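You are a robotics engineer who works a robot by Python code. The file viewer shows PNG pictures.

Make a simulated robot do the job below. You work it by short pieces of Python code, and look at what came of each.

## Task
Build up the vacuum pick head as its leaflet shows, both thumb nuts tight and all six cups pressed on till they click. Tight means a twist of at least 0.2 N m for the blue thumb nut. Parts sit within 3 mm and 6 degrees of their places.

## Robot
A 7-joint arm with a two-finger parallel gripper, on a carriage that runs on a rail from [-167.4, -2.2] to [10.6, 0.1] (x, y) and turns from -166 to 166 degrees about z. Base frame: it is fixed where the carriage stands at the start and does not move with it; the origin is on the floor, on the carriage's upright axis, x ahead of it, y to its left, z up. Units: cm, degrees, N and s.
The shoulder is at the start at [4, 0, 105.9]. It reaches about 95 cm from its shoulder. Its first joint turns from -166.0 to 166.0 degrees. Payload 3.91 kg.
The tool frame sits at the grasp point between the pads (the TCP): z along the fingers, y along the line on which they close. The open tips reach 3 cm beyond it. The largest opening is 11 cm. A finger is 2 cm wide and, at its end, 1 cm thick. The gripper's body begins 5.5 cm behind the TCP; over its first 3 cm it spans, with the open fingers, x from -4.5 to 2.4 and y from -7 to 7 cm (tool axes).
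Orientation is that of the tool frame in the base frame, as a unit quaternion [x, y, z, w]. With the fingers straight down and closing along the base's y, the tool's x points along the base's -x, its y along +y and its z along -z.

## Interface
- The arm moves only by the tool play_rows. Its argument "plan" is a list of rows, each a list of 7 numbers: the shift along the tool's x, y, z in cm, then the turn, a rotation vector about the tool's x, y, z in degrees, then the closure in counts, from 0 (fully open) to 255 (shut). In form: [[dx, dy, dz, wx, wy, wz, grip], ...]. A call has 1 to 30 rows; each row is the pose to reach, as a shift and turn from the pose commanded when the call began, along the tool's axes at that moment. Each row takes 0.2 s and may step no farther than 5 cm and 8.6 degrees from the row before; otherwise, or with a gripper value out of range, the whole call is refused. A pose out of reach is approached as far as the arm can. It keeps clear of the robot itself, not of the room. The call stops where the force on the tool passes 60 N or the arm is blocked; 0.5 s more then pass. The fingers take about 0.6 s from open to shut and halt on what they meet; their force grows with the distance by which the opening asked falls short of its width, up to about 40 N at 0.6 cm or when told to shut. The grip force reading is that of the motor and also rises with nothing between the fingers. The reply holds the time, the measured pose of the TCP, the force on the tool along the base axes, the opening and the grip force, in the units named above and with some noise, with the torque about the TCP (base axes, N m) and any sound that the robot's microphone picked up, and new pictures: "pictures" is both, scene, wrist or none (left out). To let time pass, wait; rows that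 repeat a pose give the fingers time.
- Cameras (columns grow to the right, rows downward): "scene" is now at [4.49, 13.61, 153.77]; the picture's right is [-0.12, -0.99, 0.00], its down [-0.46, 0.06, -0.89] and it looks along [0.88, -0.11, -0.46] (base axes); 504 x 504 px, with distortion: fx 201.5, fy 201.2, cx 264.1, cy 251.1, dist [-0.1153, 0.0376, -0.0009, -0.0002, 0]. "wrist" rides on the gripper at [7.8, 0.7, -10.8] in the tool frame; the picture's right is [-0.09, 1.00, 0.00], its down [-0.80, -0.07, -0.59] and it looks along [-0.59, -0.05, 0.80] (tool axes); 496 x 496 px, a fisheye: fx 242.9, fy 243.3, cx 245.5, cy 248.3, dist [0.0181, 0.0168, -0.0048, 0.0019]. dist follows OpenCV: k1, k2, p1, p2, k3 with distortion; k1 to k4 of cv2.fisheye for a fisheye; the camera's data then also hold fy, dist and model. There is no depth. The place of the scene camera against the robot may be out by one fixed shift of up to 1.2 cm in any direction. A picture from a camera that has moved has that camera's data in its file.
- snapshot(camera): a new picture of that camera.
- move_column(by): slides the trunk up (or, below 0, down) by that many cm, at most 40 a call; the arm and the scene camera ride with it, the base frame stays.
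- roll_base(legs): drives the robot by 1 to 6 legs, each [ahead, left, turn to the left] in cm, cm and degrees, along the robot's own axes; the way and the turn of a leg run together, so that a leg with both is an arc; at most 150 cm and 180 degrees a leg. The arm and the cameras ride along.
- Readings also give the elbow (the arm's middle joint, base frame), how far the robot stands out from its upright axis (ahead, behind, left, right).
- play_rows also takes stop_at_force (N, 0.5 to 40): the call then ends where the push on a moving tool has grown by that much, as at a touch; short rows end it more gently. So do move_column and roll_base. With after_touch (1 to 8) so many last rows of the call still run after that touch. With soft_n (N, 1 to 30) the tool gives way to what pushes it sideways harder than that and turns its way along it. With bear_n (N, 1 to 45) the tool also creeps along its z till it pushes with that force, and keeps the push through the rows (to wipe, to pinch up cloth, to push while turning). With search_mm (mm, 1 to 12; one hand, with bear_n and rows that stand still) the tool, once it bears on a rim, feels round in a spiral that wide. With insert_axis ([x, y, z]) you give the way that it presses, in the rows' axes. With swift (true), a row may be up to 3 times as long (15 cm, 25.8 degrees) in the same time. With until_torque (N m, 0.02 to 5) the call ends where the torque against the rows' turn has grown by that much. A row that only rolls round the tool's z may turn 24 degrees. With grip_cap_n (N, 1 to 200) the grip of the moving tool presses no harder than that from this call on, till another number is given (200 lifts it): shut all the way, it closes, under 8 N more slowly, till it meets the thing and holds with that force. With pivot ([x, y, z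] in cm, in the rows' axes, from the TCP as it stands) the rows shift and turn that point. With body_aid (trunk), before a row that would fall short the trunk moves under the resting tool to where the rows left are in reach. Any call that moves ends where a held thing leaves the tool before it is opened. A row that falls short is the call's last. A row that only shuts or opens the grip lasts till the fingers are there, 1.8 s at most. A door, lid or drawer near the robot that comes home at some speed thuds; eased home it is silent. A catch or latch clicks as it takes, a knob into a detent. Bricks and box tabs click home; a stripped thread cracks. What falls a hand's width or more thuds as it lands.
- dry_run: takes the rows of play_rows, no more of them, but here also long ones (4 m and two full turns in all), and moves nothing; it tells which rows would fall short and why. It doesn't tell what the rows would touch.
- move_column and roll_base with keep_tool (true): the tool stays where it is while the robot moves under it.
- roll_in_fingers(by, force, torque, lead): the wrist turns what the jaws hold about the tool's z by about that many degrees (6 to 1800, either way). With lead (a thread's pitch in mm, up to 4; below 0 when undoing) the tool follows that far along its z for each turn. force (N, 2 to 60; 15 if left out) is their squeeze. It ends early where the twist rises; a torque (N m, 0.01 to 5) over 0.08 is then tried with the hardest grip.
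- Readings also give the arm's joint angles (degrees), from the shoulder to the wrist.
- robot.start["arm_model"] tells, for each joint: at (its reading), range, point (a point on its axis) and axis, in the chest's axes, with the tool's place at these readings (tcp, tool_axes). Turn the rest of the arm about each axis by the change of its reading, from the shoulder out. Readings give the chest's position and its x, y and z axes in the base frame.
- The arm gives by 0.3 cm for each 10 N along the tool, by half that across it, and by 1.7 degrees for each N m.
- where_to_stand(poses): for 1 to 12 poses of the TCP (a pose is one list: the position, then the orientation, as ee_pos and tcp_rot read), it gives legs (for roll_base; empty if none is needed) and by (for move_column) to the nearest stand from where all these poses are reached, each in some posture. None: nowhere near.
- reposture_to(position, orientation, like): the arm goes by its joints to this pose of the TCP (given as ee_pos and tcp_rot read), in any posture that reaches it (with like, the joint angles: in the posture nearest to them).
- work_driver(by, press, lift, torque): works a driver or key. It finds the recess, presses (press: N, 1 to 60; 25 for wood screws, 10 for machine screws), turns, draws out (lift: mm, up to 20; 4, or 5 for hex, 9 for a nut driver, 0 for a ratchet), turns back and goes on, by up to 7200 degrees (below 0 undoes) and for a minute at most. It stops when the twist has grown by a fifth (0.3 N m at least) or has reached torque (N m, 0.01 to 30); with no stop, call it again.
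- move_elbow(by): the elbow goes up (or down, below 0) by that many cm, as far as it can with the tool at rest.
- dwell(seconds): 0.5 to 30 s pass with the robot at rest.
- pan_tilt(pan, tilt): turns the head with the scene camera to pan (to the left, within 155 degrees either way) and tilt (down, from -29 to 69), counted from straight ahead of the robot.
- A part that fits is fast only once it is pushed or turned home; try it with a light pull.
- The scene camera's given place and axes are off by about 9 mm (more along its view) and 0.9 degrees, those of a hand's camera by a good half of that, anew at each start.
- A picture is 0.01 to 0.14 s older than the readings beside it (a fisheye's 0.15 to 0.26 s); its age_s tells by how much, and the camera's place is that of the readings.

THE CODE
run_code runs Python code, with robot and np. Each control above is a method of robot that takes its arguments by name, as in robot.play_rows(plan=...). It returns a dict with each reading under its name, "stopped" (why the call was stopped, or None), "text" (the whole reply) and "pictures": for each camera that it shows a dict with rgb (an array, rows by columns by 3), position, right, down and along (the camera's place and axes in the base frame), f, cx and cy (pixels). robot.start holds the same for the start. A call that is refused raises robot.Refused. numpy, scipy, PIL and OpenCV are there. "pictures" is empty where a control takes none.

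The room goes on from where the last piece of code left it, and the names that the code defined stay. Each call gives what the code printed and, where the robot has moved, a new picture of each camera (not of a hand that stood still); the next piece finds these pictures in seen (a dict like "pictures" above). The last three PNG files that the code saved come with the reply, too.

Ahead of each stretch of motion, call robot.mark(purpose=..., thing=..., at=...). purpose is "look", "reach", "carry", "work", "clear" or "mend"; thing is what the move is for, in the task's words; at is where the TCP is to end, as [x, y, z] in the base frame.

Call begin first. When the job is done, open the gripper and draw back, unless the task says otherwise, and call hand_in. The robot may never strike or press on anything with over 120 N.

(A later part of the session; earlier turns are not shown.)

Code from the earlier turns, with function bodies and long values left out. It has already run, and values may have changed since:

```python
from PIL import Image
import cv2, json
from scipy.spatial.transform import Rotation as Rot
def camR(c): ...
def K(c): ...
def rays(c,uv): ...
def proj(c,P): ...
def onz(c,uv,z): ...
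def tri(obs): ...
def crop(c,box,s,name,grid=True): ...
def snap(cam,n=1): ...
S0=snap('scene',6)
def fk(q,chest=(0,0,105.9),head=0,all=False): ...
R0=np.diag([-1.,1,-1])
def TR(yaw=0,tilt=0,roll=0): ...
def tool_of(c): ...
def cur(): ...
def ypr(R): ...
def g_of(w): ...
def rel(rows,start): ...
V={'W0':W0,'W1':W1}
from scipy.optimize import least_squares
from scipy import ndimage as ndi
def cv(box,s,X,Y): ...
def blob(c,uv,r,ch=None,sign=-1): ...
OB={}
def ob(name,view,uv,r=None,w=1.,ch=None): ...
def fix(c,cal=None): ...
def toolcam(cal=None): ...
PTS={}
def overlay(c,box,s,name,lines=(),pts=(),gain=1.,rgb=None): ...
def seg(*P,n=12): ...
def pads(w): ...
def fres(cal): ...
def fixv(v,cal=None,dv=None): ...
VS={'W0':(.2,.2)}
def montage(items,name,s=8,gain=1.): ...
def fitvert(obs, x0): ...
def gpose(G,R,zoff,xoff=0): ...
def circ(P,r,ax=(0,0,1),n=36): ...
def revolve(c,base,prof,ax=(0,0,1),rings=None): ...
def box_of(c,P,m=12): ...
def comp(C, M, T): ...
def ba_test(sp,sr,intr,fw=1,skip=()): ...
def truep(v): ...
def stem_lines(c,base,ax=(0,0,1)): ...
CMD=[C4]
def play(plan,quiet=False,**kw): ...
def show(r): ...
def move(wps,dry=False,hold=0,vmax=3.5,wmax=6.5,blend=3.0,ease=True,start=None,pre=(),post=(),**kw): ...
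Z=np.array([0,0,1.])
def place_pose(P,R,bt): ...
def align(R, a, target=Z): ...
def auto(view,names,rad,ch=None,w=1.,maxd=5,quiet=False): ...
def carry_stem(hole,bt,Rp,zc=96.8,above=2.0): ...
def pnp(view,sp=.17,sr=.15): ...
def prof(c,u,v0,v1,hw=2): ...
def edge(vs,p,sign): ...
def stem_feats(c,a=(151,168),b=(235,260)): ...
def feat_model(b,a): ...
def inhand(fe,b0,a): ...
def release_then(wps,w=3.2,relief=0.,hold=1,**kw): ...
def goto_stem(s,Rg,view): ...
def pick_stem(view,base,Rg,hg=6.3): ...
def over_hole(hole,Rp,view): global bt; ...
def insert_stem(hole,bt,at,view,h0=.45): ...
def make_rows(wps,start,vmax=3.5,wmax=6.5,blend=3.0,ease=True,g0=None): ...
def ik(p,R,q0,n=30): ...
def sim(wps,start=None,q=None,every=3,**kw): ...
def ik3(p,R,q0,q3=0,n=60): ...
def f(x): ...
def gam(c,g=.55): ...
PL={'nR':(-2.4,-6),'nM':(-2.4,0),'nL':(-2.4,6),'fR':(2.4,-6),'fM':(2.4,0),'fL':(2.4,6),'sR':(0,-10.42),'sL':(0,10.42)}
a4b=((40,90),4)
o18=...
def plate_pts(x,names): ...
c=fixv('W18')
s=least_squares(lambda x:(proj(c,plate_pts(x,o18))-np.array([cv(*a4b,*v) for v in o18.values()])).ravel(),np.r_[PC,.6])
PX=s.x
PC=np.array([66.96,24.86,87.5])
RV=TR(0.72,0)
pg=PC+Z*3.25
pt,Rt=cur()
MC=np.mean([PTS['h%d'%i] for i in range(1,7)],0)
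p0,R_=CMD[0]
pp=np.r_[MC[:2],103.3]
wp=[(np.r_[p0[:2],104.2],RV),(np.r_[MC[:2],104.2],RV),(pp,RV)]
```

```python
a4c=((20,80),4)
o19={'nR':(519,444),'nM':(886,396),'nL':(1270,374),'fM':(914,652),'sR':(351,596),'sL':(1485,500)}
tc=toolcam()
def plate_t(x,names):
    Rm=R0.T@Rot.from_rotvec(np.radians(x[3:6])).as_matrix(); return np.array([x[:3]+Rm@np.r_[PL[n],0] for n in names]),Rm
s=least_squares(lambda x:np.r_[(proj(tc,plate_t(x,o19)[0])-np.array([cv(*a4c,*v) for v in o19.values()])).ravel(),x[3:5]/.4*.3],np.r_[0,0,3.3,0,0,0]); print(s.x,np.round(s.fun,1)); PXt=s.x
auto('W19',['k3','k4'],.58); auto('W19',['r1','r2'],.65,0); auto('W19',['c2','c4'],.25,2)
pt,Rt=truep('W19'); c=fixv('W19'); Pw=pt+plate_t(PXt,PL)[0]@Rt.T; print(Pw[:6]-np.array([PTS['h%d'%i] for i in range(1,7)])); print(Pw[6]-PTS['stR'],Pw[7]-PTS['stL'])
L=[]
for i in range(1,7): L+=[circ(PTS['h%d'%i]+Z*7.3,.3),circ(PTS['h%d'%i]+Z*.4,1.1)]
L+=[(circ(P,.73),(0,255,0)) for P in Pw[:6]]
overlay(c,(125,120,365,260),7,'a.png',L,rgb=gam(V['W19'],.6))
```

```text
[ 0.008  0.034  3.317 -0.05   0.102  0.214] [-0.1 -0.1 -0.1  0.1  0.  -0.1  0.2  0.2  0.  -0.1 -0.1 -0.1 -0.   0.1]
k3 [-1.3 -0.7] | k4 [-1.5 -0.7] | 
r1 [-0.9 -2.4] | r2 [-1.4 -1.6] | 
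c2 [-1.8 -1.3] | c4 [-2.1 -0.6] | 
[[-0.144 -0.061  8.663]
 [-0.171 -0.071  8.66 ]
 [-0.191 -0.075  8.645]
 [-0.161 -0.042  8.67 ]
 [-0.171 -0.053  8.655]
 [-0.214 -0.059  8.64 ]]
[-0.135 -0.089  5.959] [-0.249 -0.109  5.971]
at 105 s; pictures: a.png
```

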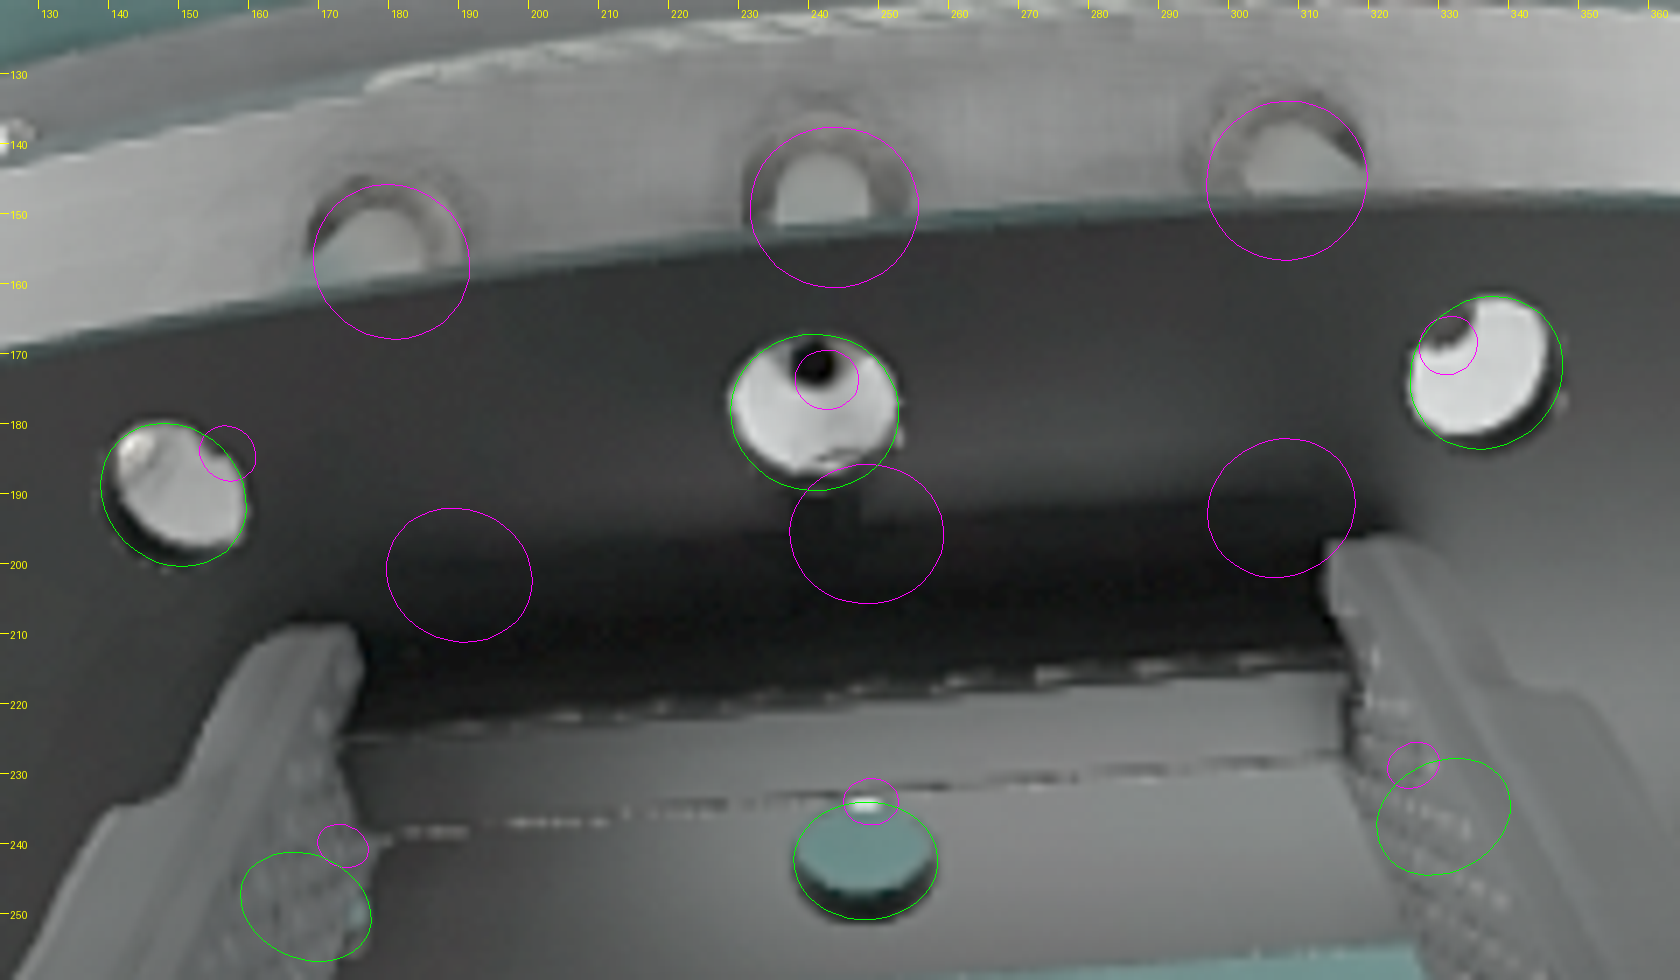

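```python
pnp('W19',.15,.06); pt,Rt=truep('W19'); Pw=pt+plate_t(PXt,PL)[0]@Rt.T; e=(Pw[:6]-np.array([PTS['h%d'%i] for i in range(1,7)])); print(e.mean(0))
d=-e.mean(0)*np.array([1,1,0])
p,R=CMD[0]; Rn=Rot.from_euler('z',-.2,degrees=True).as_matrix()@R
r=move([(p+d-Z*.7,Rn),(np.r_[(p+d)[:2],95.0],Rn)],vmax=.5,blend=.1,stop_at_force=7)
V['W20']=snap('wrist',4)
crop(gam(V['W20'],.6),(20,80,480,300),4,'a.png')
```

```text
pnp [ 0.222  0.092 -0.088  0.059 -0.009 -0.031] res [-0.1  0.1  0.1  0.1  0.5 -0.4 -0.  -0.1 -0.5  0.1  0.1  0.1] true-cmd [ 0.054  0.009 -0.103]
[0.048 0.042 8.568]
t 109.6 stop stopped in row 19: the force on the tool changed by as much as was asked; the commanded pose now lies on the row's line, as far along as the tool got F [-0.4, -0.2, -2.5] T [0.03, -0.02, -0.02] open 8.94 ff 39.5 q [-4.4, 64.2, -11.7, 50.3, 11.4, 66.3, 13.9]
    {'stopped in row 19': "the force on the tool changed by as much as was asked; the commanded pose now lies on the row's line, as far along as the tool got"}
    p [80.867 25.041 95.546] ypr [0.665 0.048 0.056] rep-cmd [-0.06  0.05  0.55] [0.1 0.  0.1]
at 110 s; pictures: scene, wrist, a.png
```

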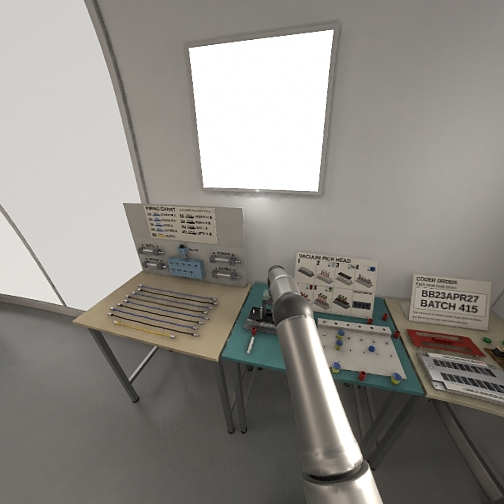

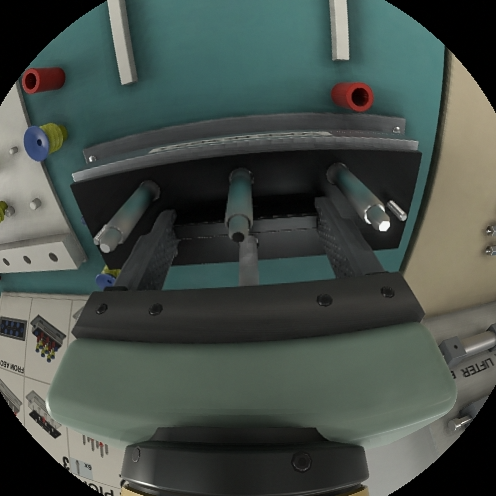

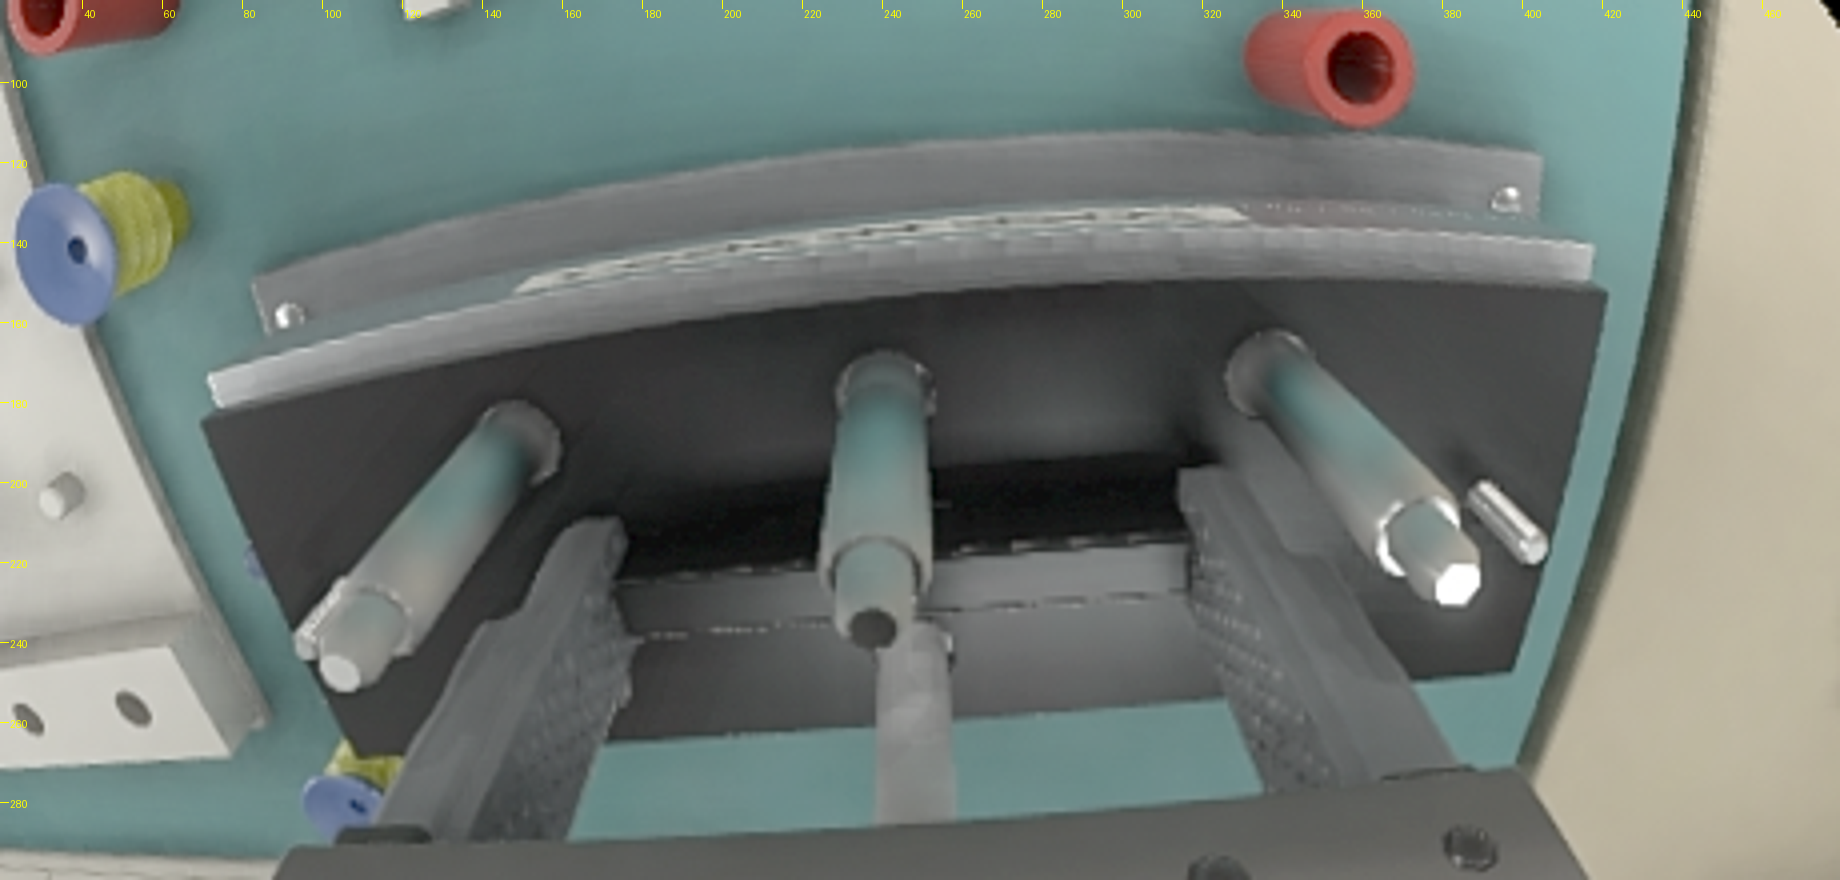

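```python
def bluemask(rgb):
    a=rgb.astype(float); r_,g_,b_=a[...,0],a[...,1],a[...,2]
    return (b_>g_*1.35+4)&(b_>r_*1.6+4)&(b_>25)
known=[PTS[k] for k in('c1','c2','c3','c4','c5','c6','n1')]+[np.array([81,11.5,89.8])]
for v in list(V)+['S0','S1','S2']:
    c=fixv(v) if v in V else globals()[v]; m=bluemask(c['rgb']); lab,n=ndi.label(m); out=[]
    kp=proj(c,known); kr=[2.3*c['f']/np.linalg.norm(k-c['position'])+2 for k in known]
    for i in range(1,n+1):
        ys,xs=np.nonzero(lab==i)
        if len(ys)<3: continue
        uv=np.array([xs.mean(),ys.mean()])
        if any(np.linalg.norm(kp[j]-uv)<kr[j] for j in range(len(known))): continue
        d=rays(c,uv)[0]
        if d[2]>-.02: continue
        P=onz(c,uv,87.3)[0]
        if P[1]>46: continue
        # leaflet hit?
        t=(95.3+(c['position'][2]-86)*.55-c['position'][0])/(d[0]-.55*d[2]); Q=c['position']+d*t
        if t>0 and Q[2]>86.5 and -23.5<Q[1]<19.5: continue
        out.append((np.round(uv).astype(int).tolist(),len(ys),np.round(P[:2],1).tolist()))
    if out: print(v,out)
crop(gam(V['W6'],.7),(0,150,260,290),6,'a.png');crop(gam(V['W8'],.7),(300,0,496,280),5,'b.png');crop(gam(V['W10g'],.7),(0,100,260,300),5,'c.png')
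```

```text
at 110 s; pictures: a.png, b.png, c.png
```

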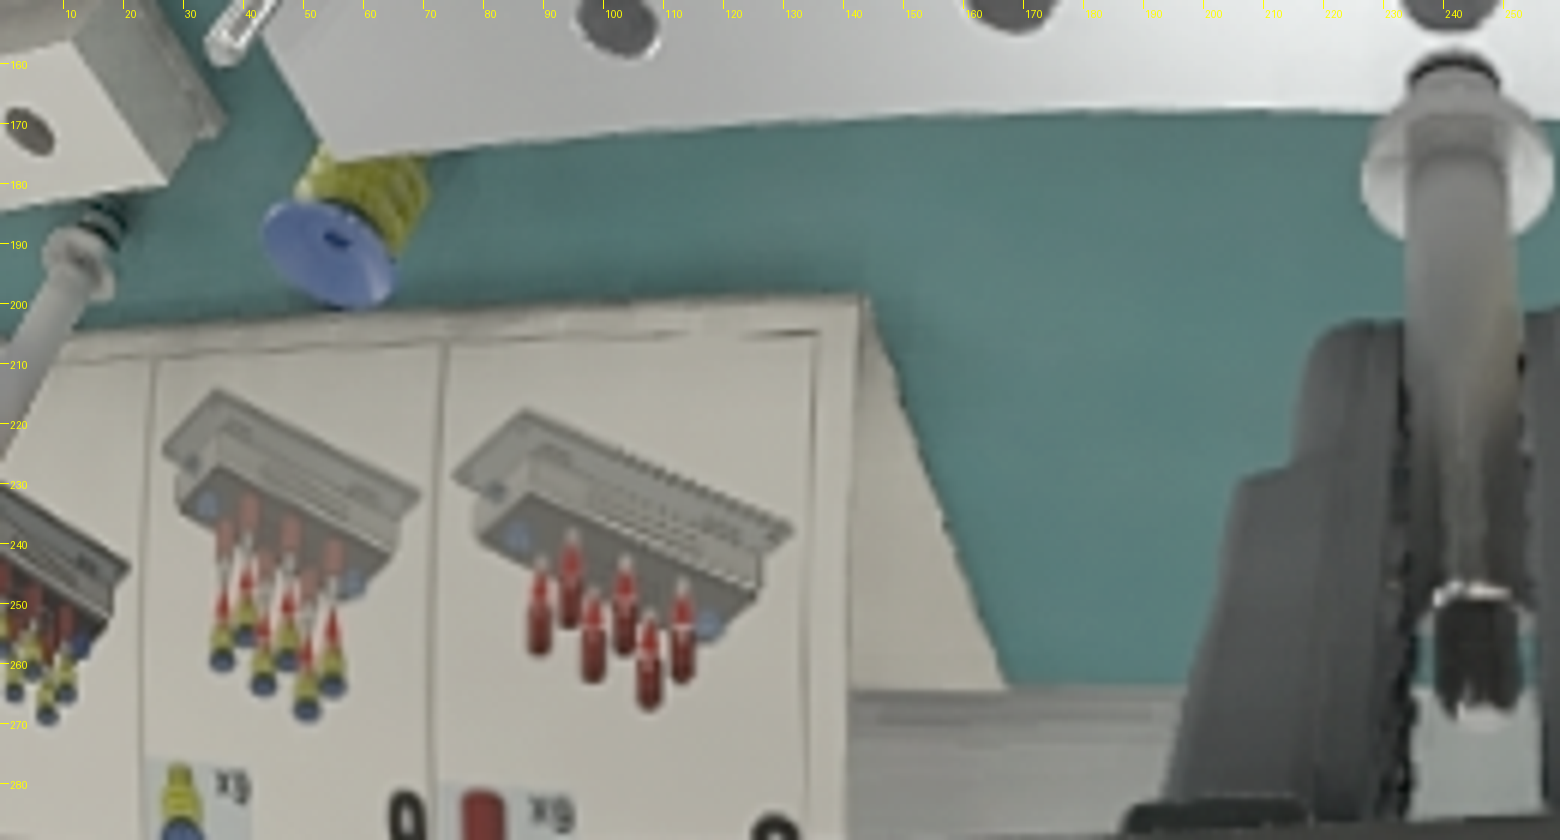

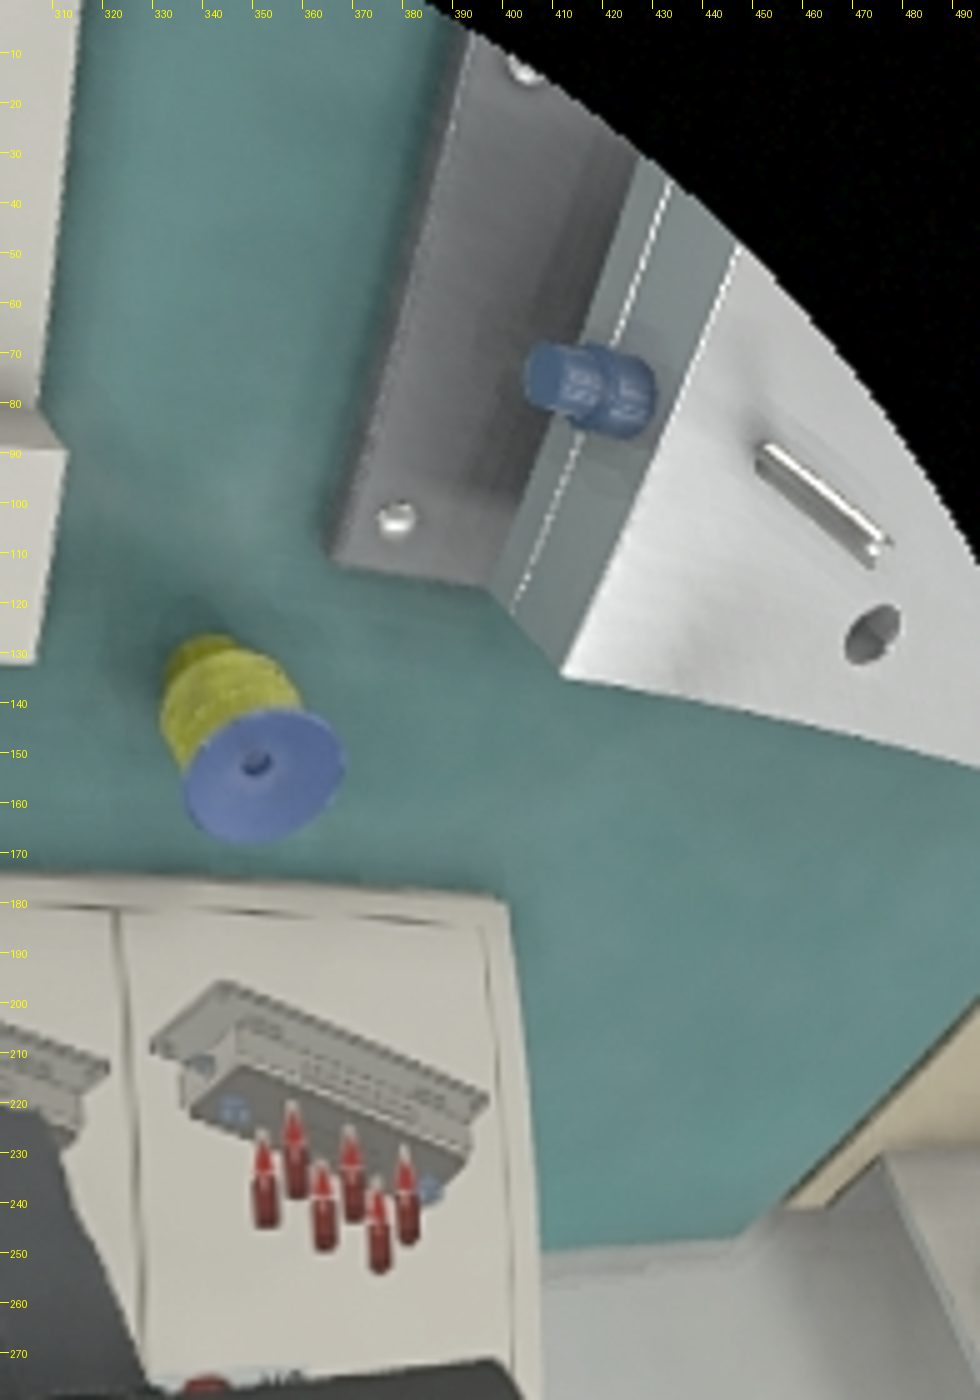

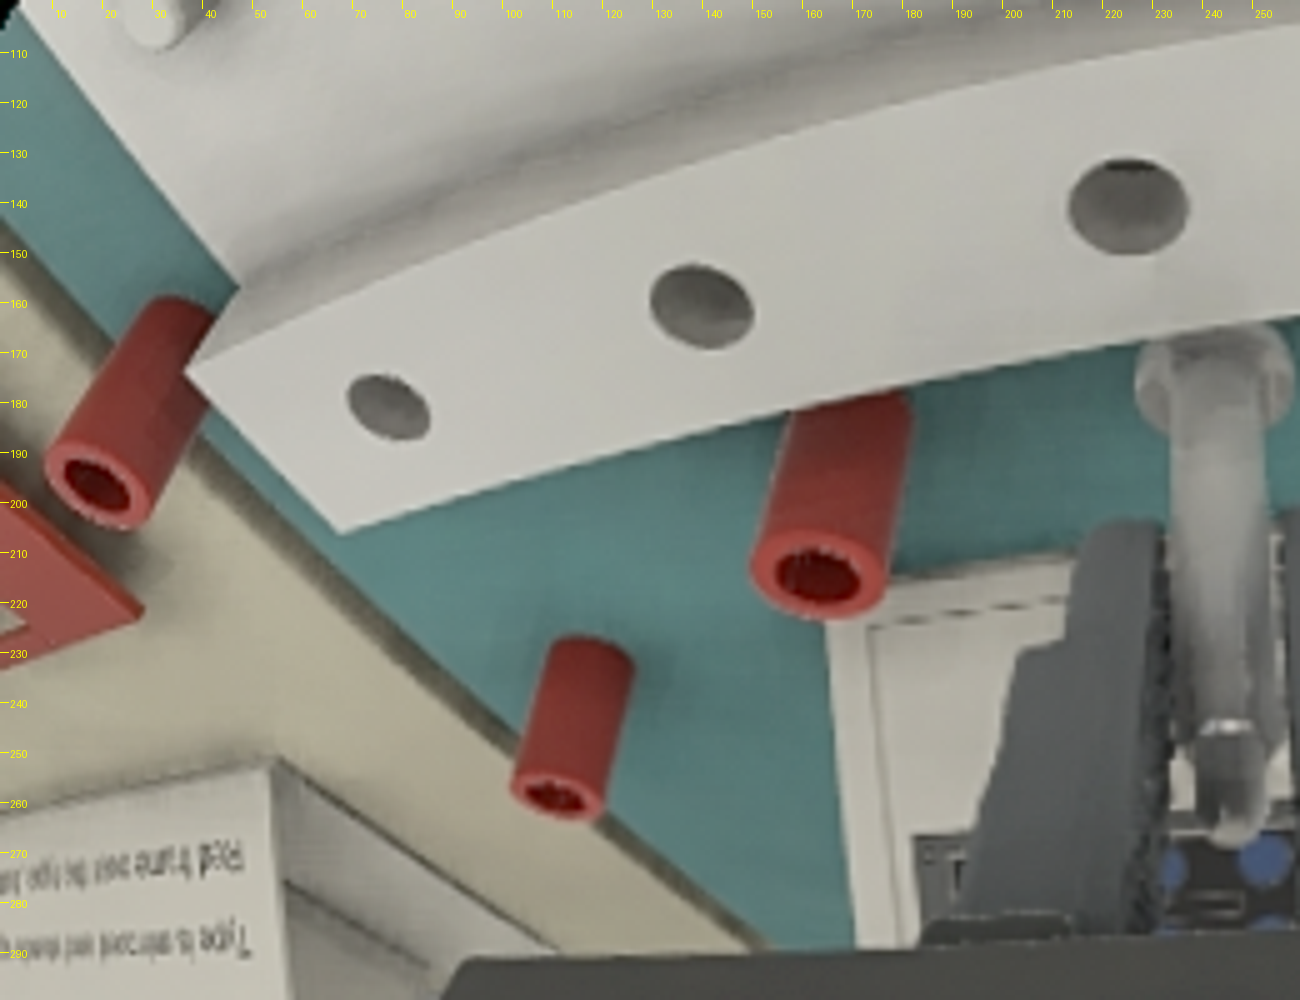

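```python
# gripper mask in the wrist picture
GM=np.zeros((496,496),np.uint8)
cv2.fillPoly(GM,[np.array([(70,330),(88,286),(145,289),(400,268),(425,315),(460,400),(380,496),(110,496),(45,410)])],1)
Yg,Xg=np.mgrid[:496,:496]; GM[np.hypot(Xg-245.5,Yg-248.3)>280]=1
boxes=[([76.6,12.5,88.9],[85.55,37.6,91.3]),([84.6,-29.6,85.7],[88.8,4.4,88.3])]
def hit(o,P,lo,hi):
    d=P-o; t0=(np.array(lo)-o)/d; t1=(np.array(hi)-o)/d; a=np.minimum(t0,t1).max(1); b=np.maximum(t0,t1).min(1); return (a<b)&(a<1)&(b>0)
xs=np.arange(58,111,.2); ys=np.arange(-35,45,.2); XX,YY=np.meshgrid(xs,ys,indexing='ij'); Pg=np.c_[XX.ravel(),YY.ravel(),np.full(XX.size,87.1)]
vis=np.zeros(len(Pg),int)
for v in list(V)+['S0','S1']:
    if v in('W19','W20'): continue
    c=fixv(v) if v in V else globals()[v]; uv=proj(c,Pg); ok=(uv>2).all(1)&(uv<492).all(1)&(((Pg-c['position'])@c['along'])>0); ui=np.clip(uv.round().astype(int),0,495)
    if v in V: ok&=GM[ui[:,1],ui[:,0]]==0; ok&=~((ui[:,1]>195)&(ui[:,0]>95)&(ui[:,0]<400)&(v in('W0','W1','W1b','W2','W3','W18','W18g')))&~((ui[:,1]>195)&(ui[:,0]>160)&(ui[:,0]<335))
    for lo,hi in boxes: ok&=~hit(c['position'],Pg,lo,hi)
    vis+=ok
im=np.clip(vis.reshape(XX.shape)*60+(vis.reshape(XX.shape)>0)*60,0,255).astype(np.uint8)[::-1,::-1]
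Image.fromarray(im).resize((im.shape[1]*3,im.shape[0]*3),0).save('a.png')
vm=vis.reshape(XX.shape)
for y in range(14,42,3): j=np.argmin(abs(ys-y)); h=xs[(vm[:,j]==0)&(xs<95)&(xs>70)]; print(y,h.min() if len(h) else None,h.max() if len(h) else None)
print(onz(fixv('W8'),cv((300,0),5,333,557),86.4),onz(fixv('W20'),cv(*a4c,1540,157),86.4))
crop(gam(S0,.6),(120,330,400,504),5,'b.png')
```

```text
14 None None
17 80.40000000000032 87.80000000000042
20 80.40000000000032 87.80000000000042
23 80.40000000000032 87.80000000000042
26 80.40000000000032 87.80000000000042
29 80.40000000000032 87.80000000000042
32 80.40000000000032 88.60000000000043
35 80.40000000000032 88.80000000000044
38 80.40000000000032 88.80000000000044
41 None None
[[86.54  10.701 86.4  ]] [[75.23  39.438 86.4  ]]
at 110 s; pictures: a.png, b.png
```

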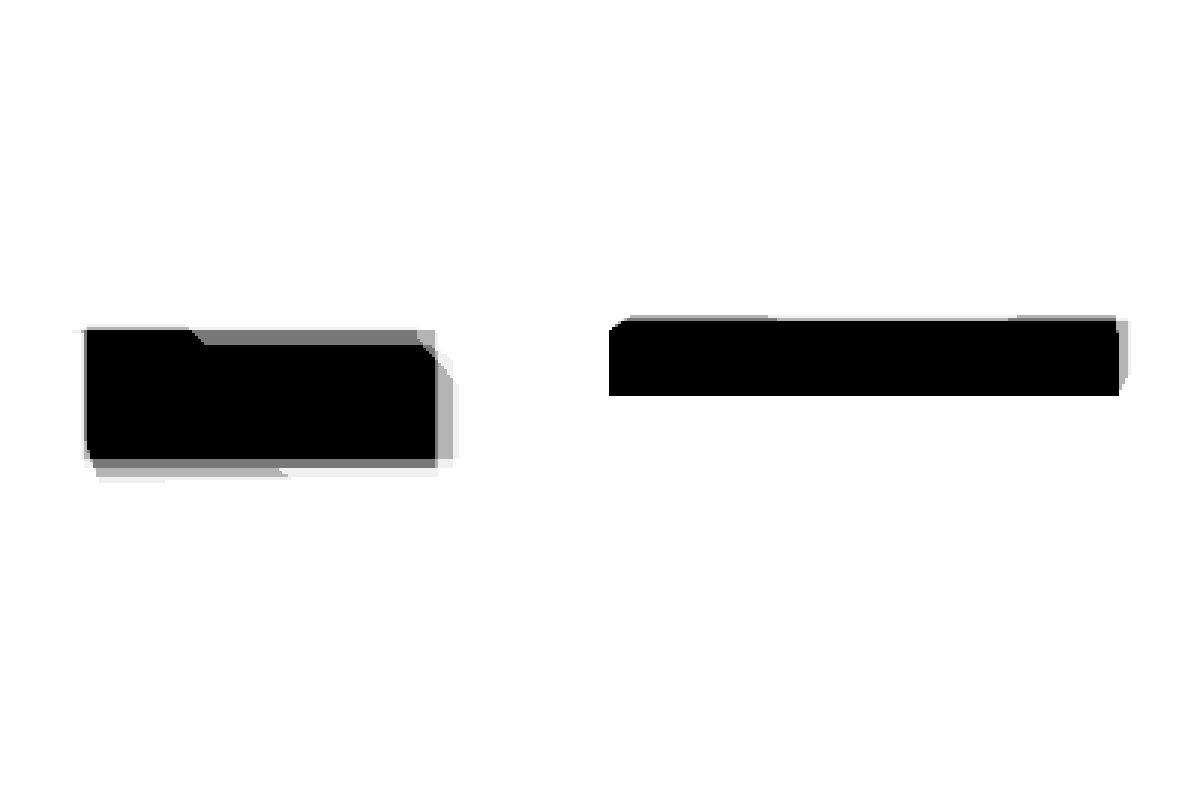

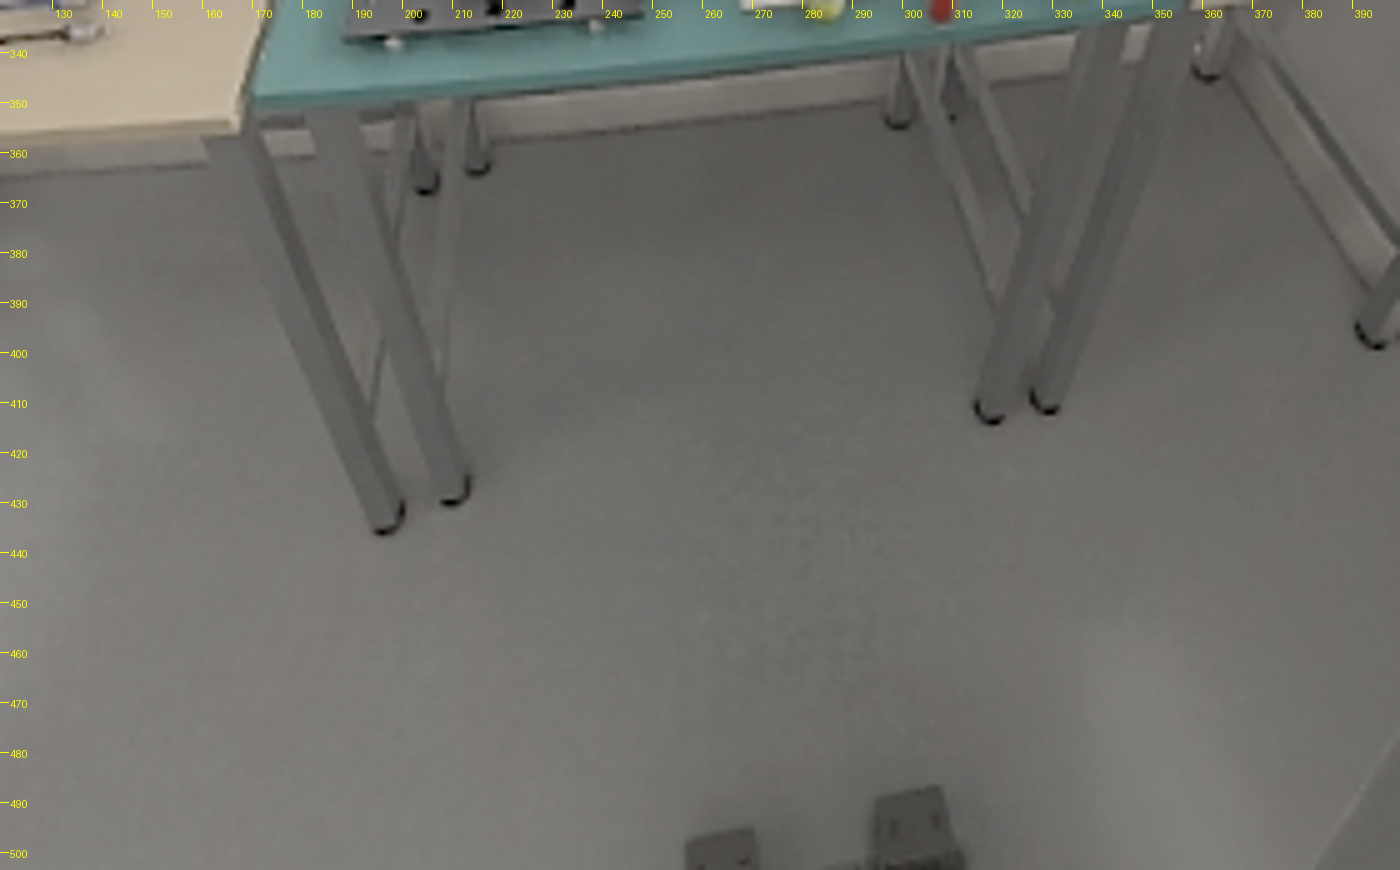

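```python
def ortho(c,ctr,half,z,s=60,g=1.):
    t=np.arange(-half,half,1/s); X,Y=np.meshgrid(ctr[0]-t,ctr[1]-t,indexing='ij'); uv=proj(c,np.c_[X.ravel(),Y.ravel(),np.full(X.size,z)]).astype(np.float32).reshape(*X.shape,2)
    return (255*(cv2.remap(c['rgb'],uv[...,0],uv[...,1],cv2.INTER_CUBIC)/255.)**g).astype(np.uint8)
N1=PTS['n1']
Image.fromarray(np.hstack([ortho(fixv(v),N1,2,N1[2],120,.7) for v in('W16','W4','W14')])).save('a.png')
Image.fromarray(np.hstack([ortho(fixv(v),N1,6,87.1,60,.9) for v in('W16','W14')])).save('b.png')
```

```text
at 110 s; pictures: a.png, b.png
```

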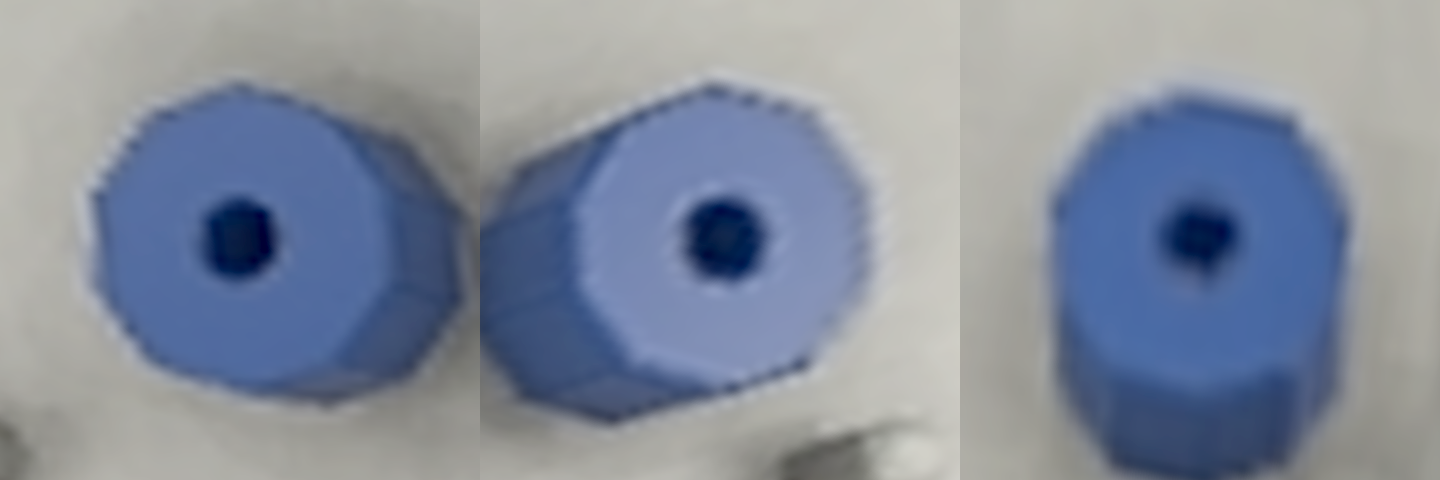

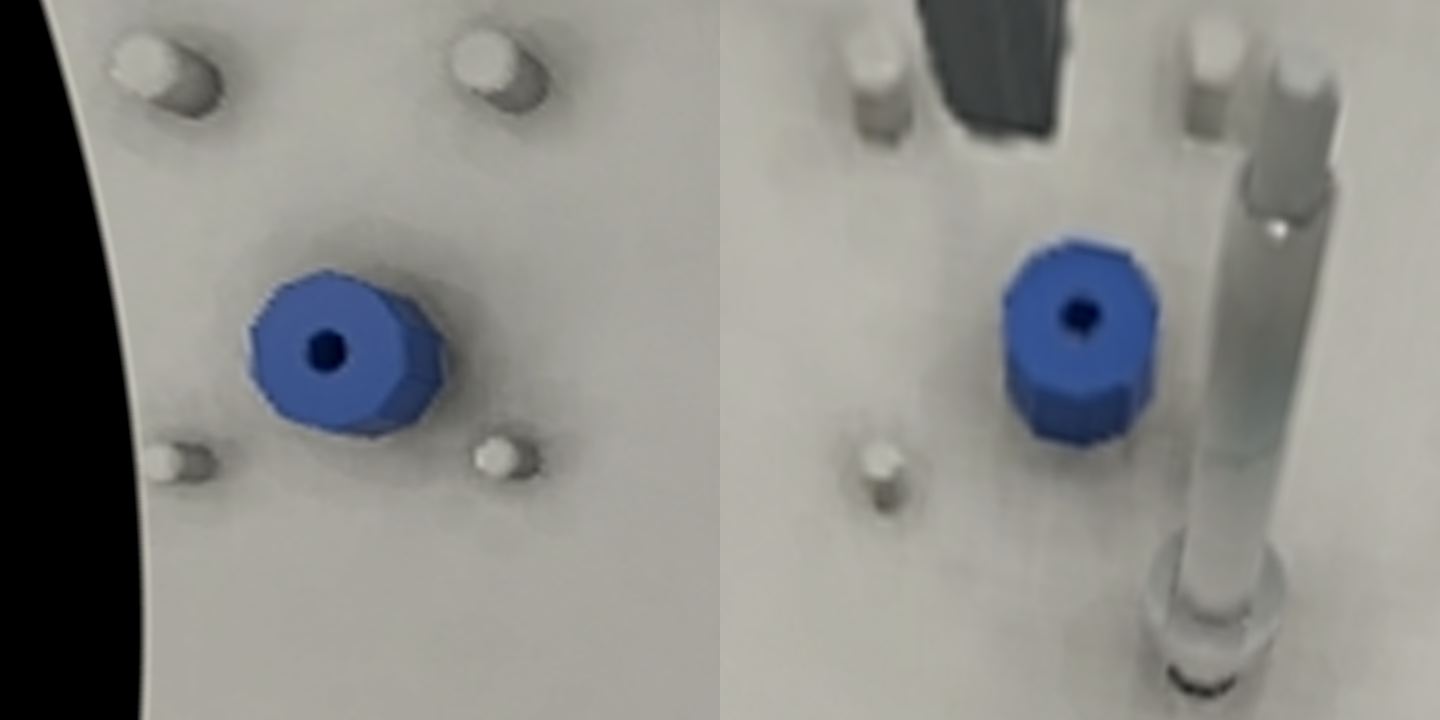

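```python
N1=PTS['n1'].copy(); RN=TR(2.5,0); pg=np.r_[N1[:2],89.65]
robot.mark(purpose='reach',thing='blue thumb nut',at=list(pg))
p,R=CMD[0]
r=release_then([(p+Z*9,R),([79,12,104.5],R),(pg+[0,3,9],RN,g_of(3.6)),(pg+Z*3.5,RN)],w=10.2,blend=2.5,hold=2)
V['W21']=snap('wrist',4); VS['W21']=(.1,.06)
c=fixv('W21'); overlay(c,(170,130,320,290),7,'a.png',[circ(N1,1.25),circ(N1,.31)])
auto('W21',['n1'],.3,2); auto('W21',['c6','c5','c4'],.25,2); auto('W21',['r3'],.65,0)
```

```text
t 114.6 stop None F [0.0, 0.0, -0.5] T [0.01, -0.01, 0.0] open 3.58 ff 0.0 q [32.4, 54.7, -10.6, 73.8, 10.9, 52.7, -27.5]
    {'mean force': [0.22, -0.02, 0.14]}
    p [ 75.071 -18.799  93.152] ypr [ 2.232 -0.261  0.215] rep-cmd [-0.13 -0.08  0.  ] [-0.3 -0.3  0.2]
n1 [ 0.8 -1.9] | 
c6 [ 1.5 -0.6] | c4 [-0.9 -2.1] |
at 115 s; pictures: scene, wrist, a.png
```

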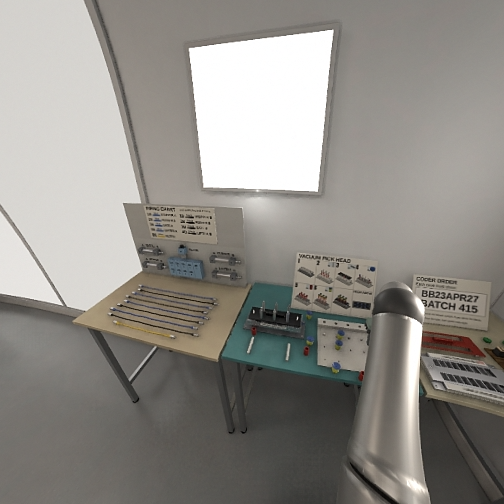

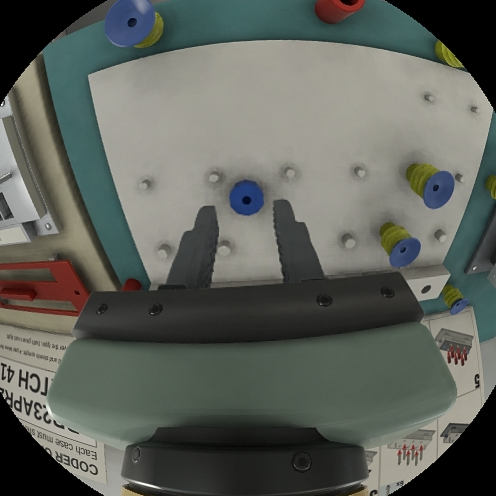

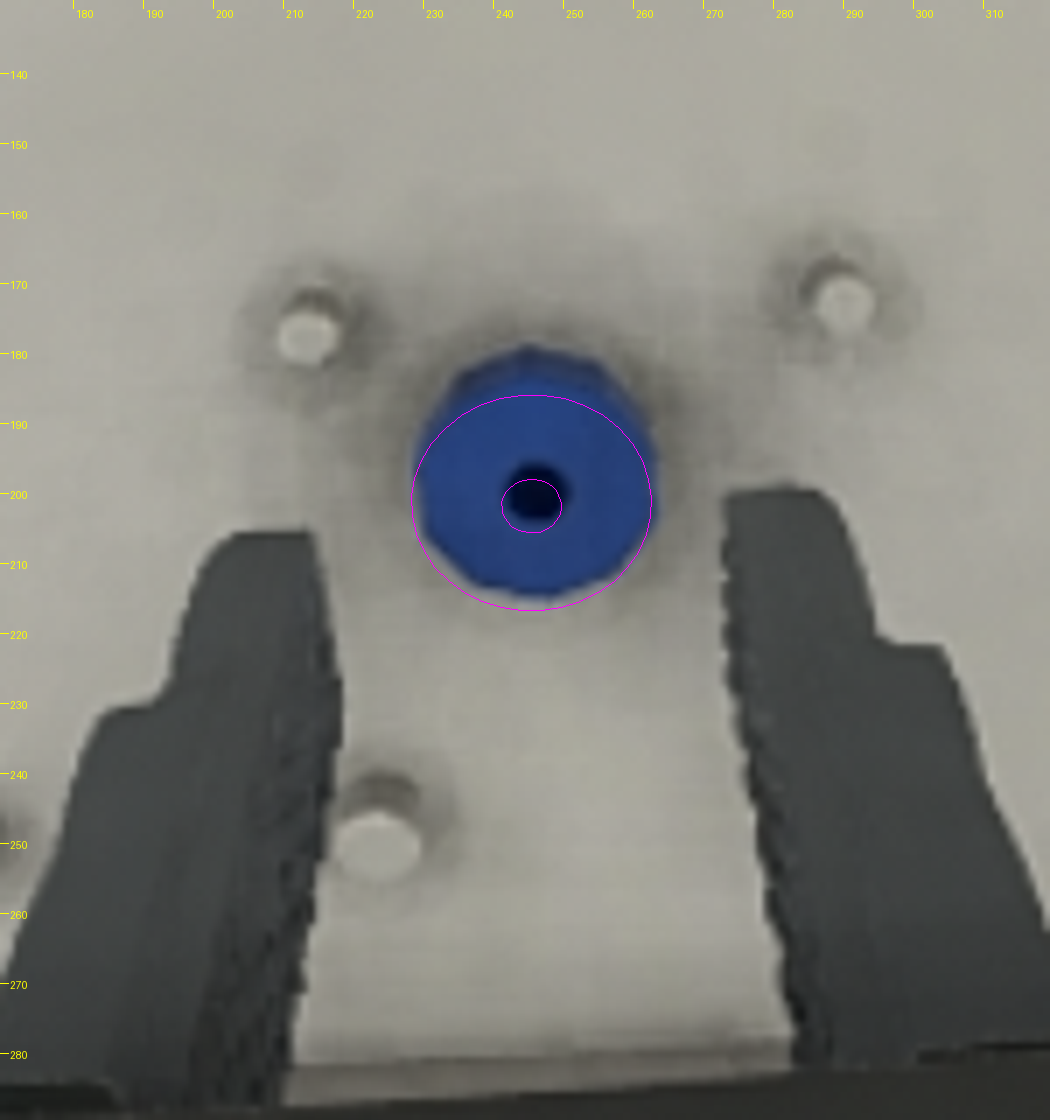

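```python
tc=toolcam(); uv=OB['n1']['W21'][0]; p,R=CMD[0]
def tool_pt(uv,zt):
    d=rays(tc,uv)[0]; return tc['position']+d*(zt-tc['position'][2])/d[2]
nt=tool_pt(uv,p[2]-N1[2]); print('nut in tool',nt)
tgt=p+R@np.array([nt[0],nt[1],0]); tgt[2]=89.65
r=move([(tgt,RN,g_of(3.3))],vmax=1.2,post=[g_of(2.8),255])
V['W21g']=snap('wrist',4); c=V['W21g']
uv=blob(c,(245,228),7,2); zt=cur()[0][2]-N1[2]; nt=tool_pt(uv,zt); print(uv,nt)
overlay(tc,(190,170,300,290),8,'a.png',[circ(nt,1.25),circ(nt,.31)],rgb=c['rgb'])
```

```text
nut in tool [-0.008  0.126  5.313]
t 116.7 stop None F [-0.4, -0.7, 0.3] T [0.02, -0.01, 0.06] open 2.45 ff 40.1 q [32.6, 58.2, -10.0, 73.3, 11.2, 49.8, -27.7]
    {'mean force': [-0.38, 0.0, -0.12]}
    p [ 75.201 -18.627  89.601] ypr [ 2.544 -0.273  0.16 ] rep-cmd [-0.   -0.03 -0.05] [ 0.  -0.3  0.2]
(np.float64(244.70827225236246), np.float64(223.38467944848819)) [0.144 0.046 1.764]
at 117 s; pictures: scene, wrist, a.png
```

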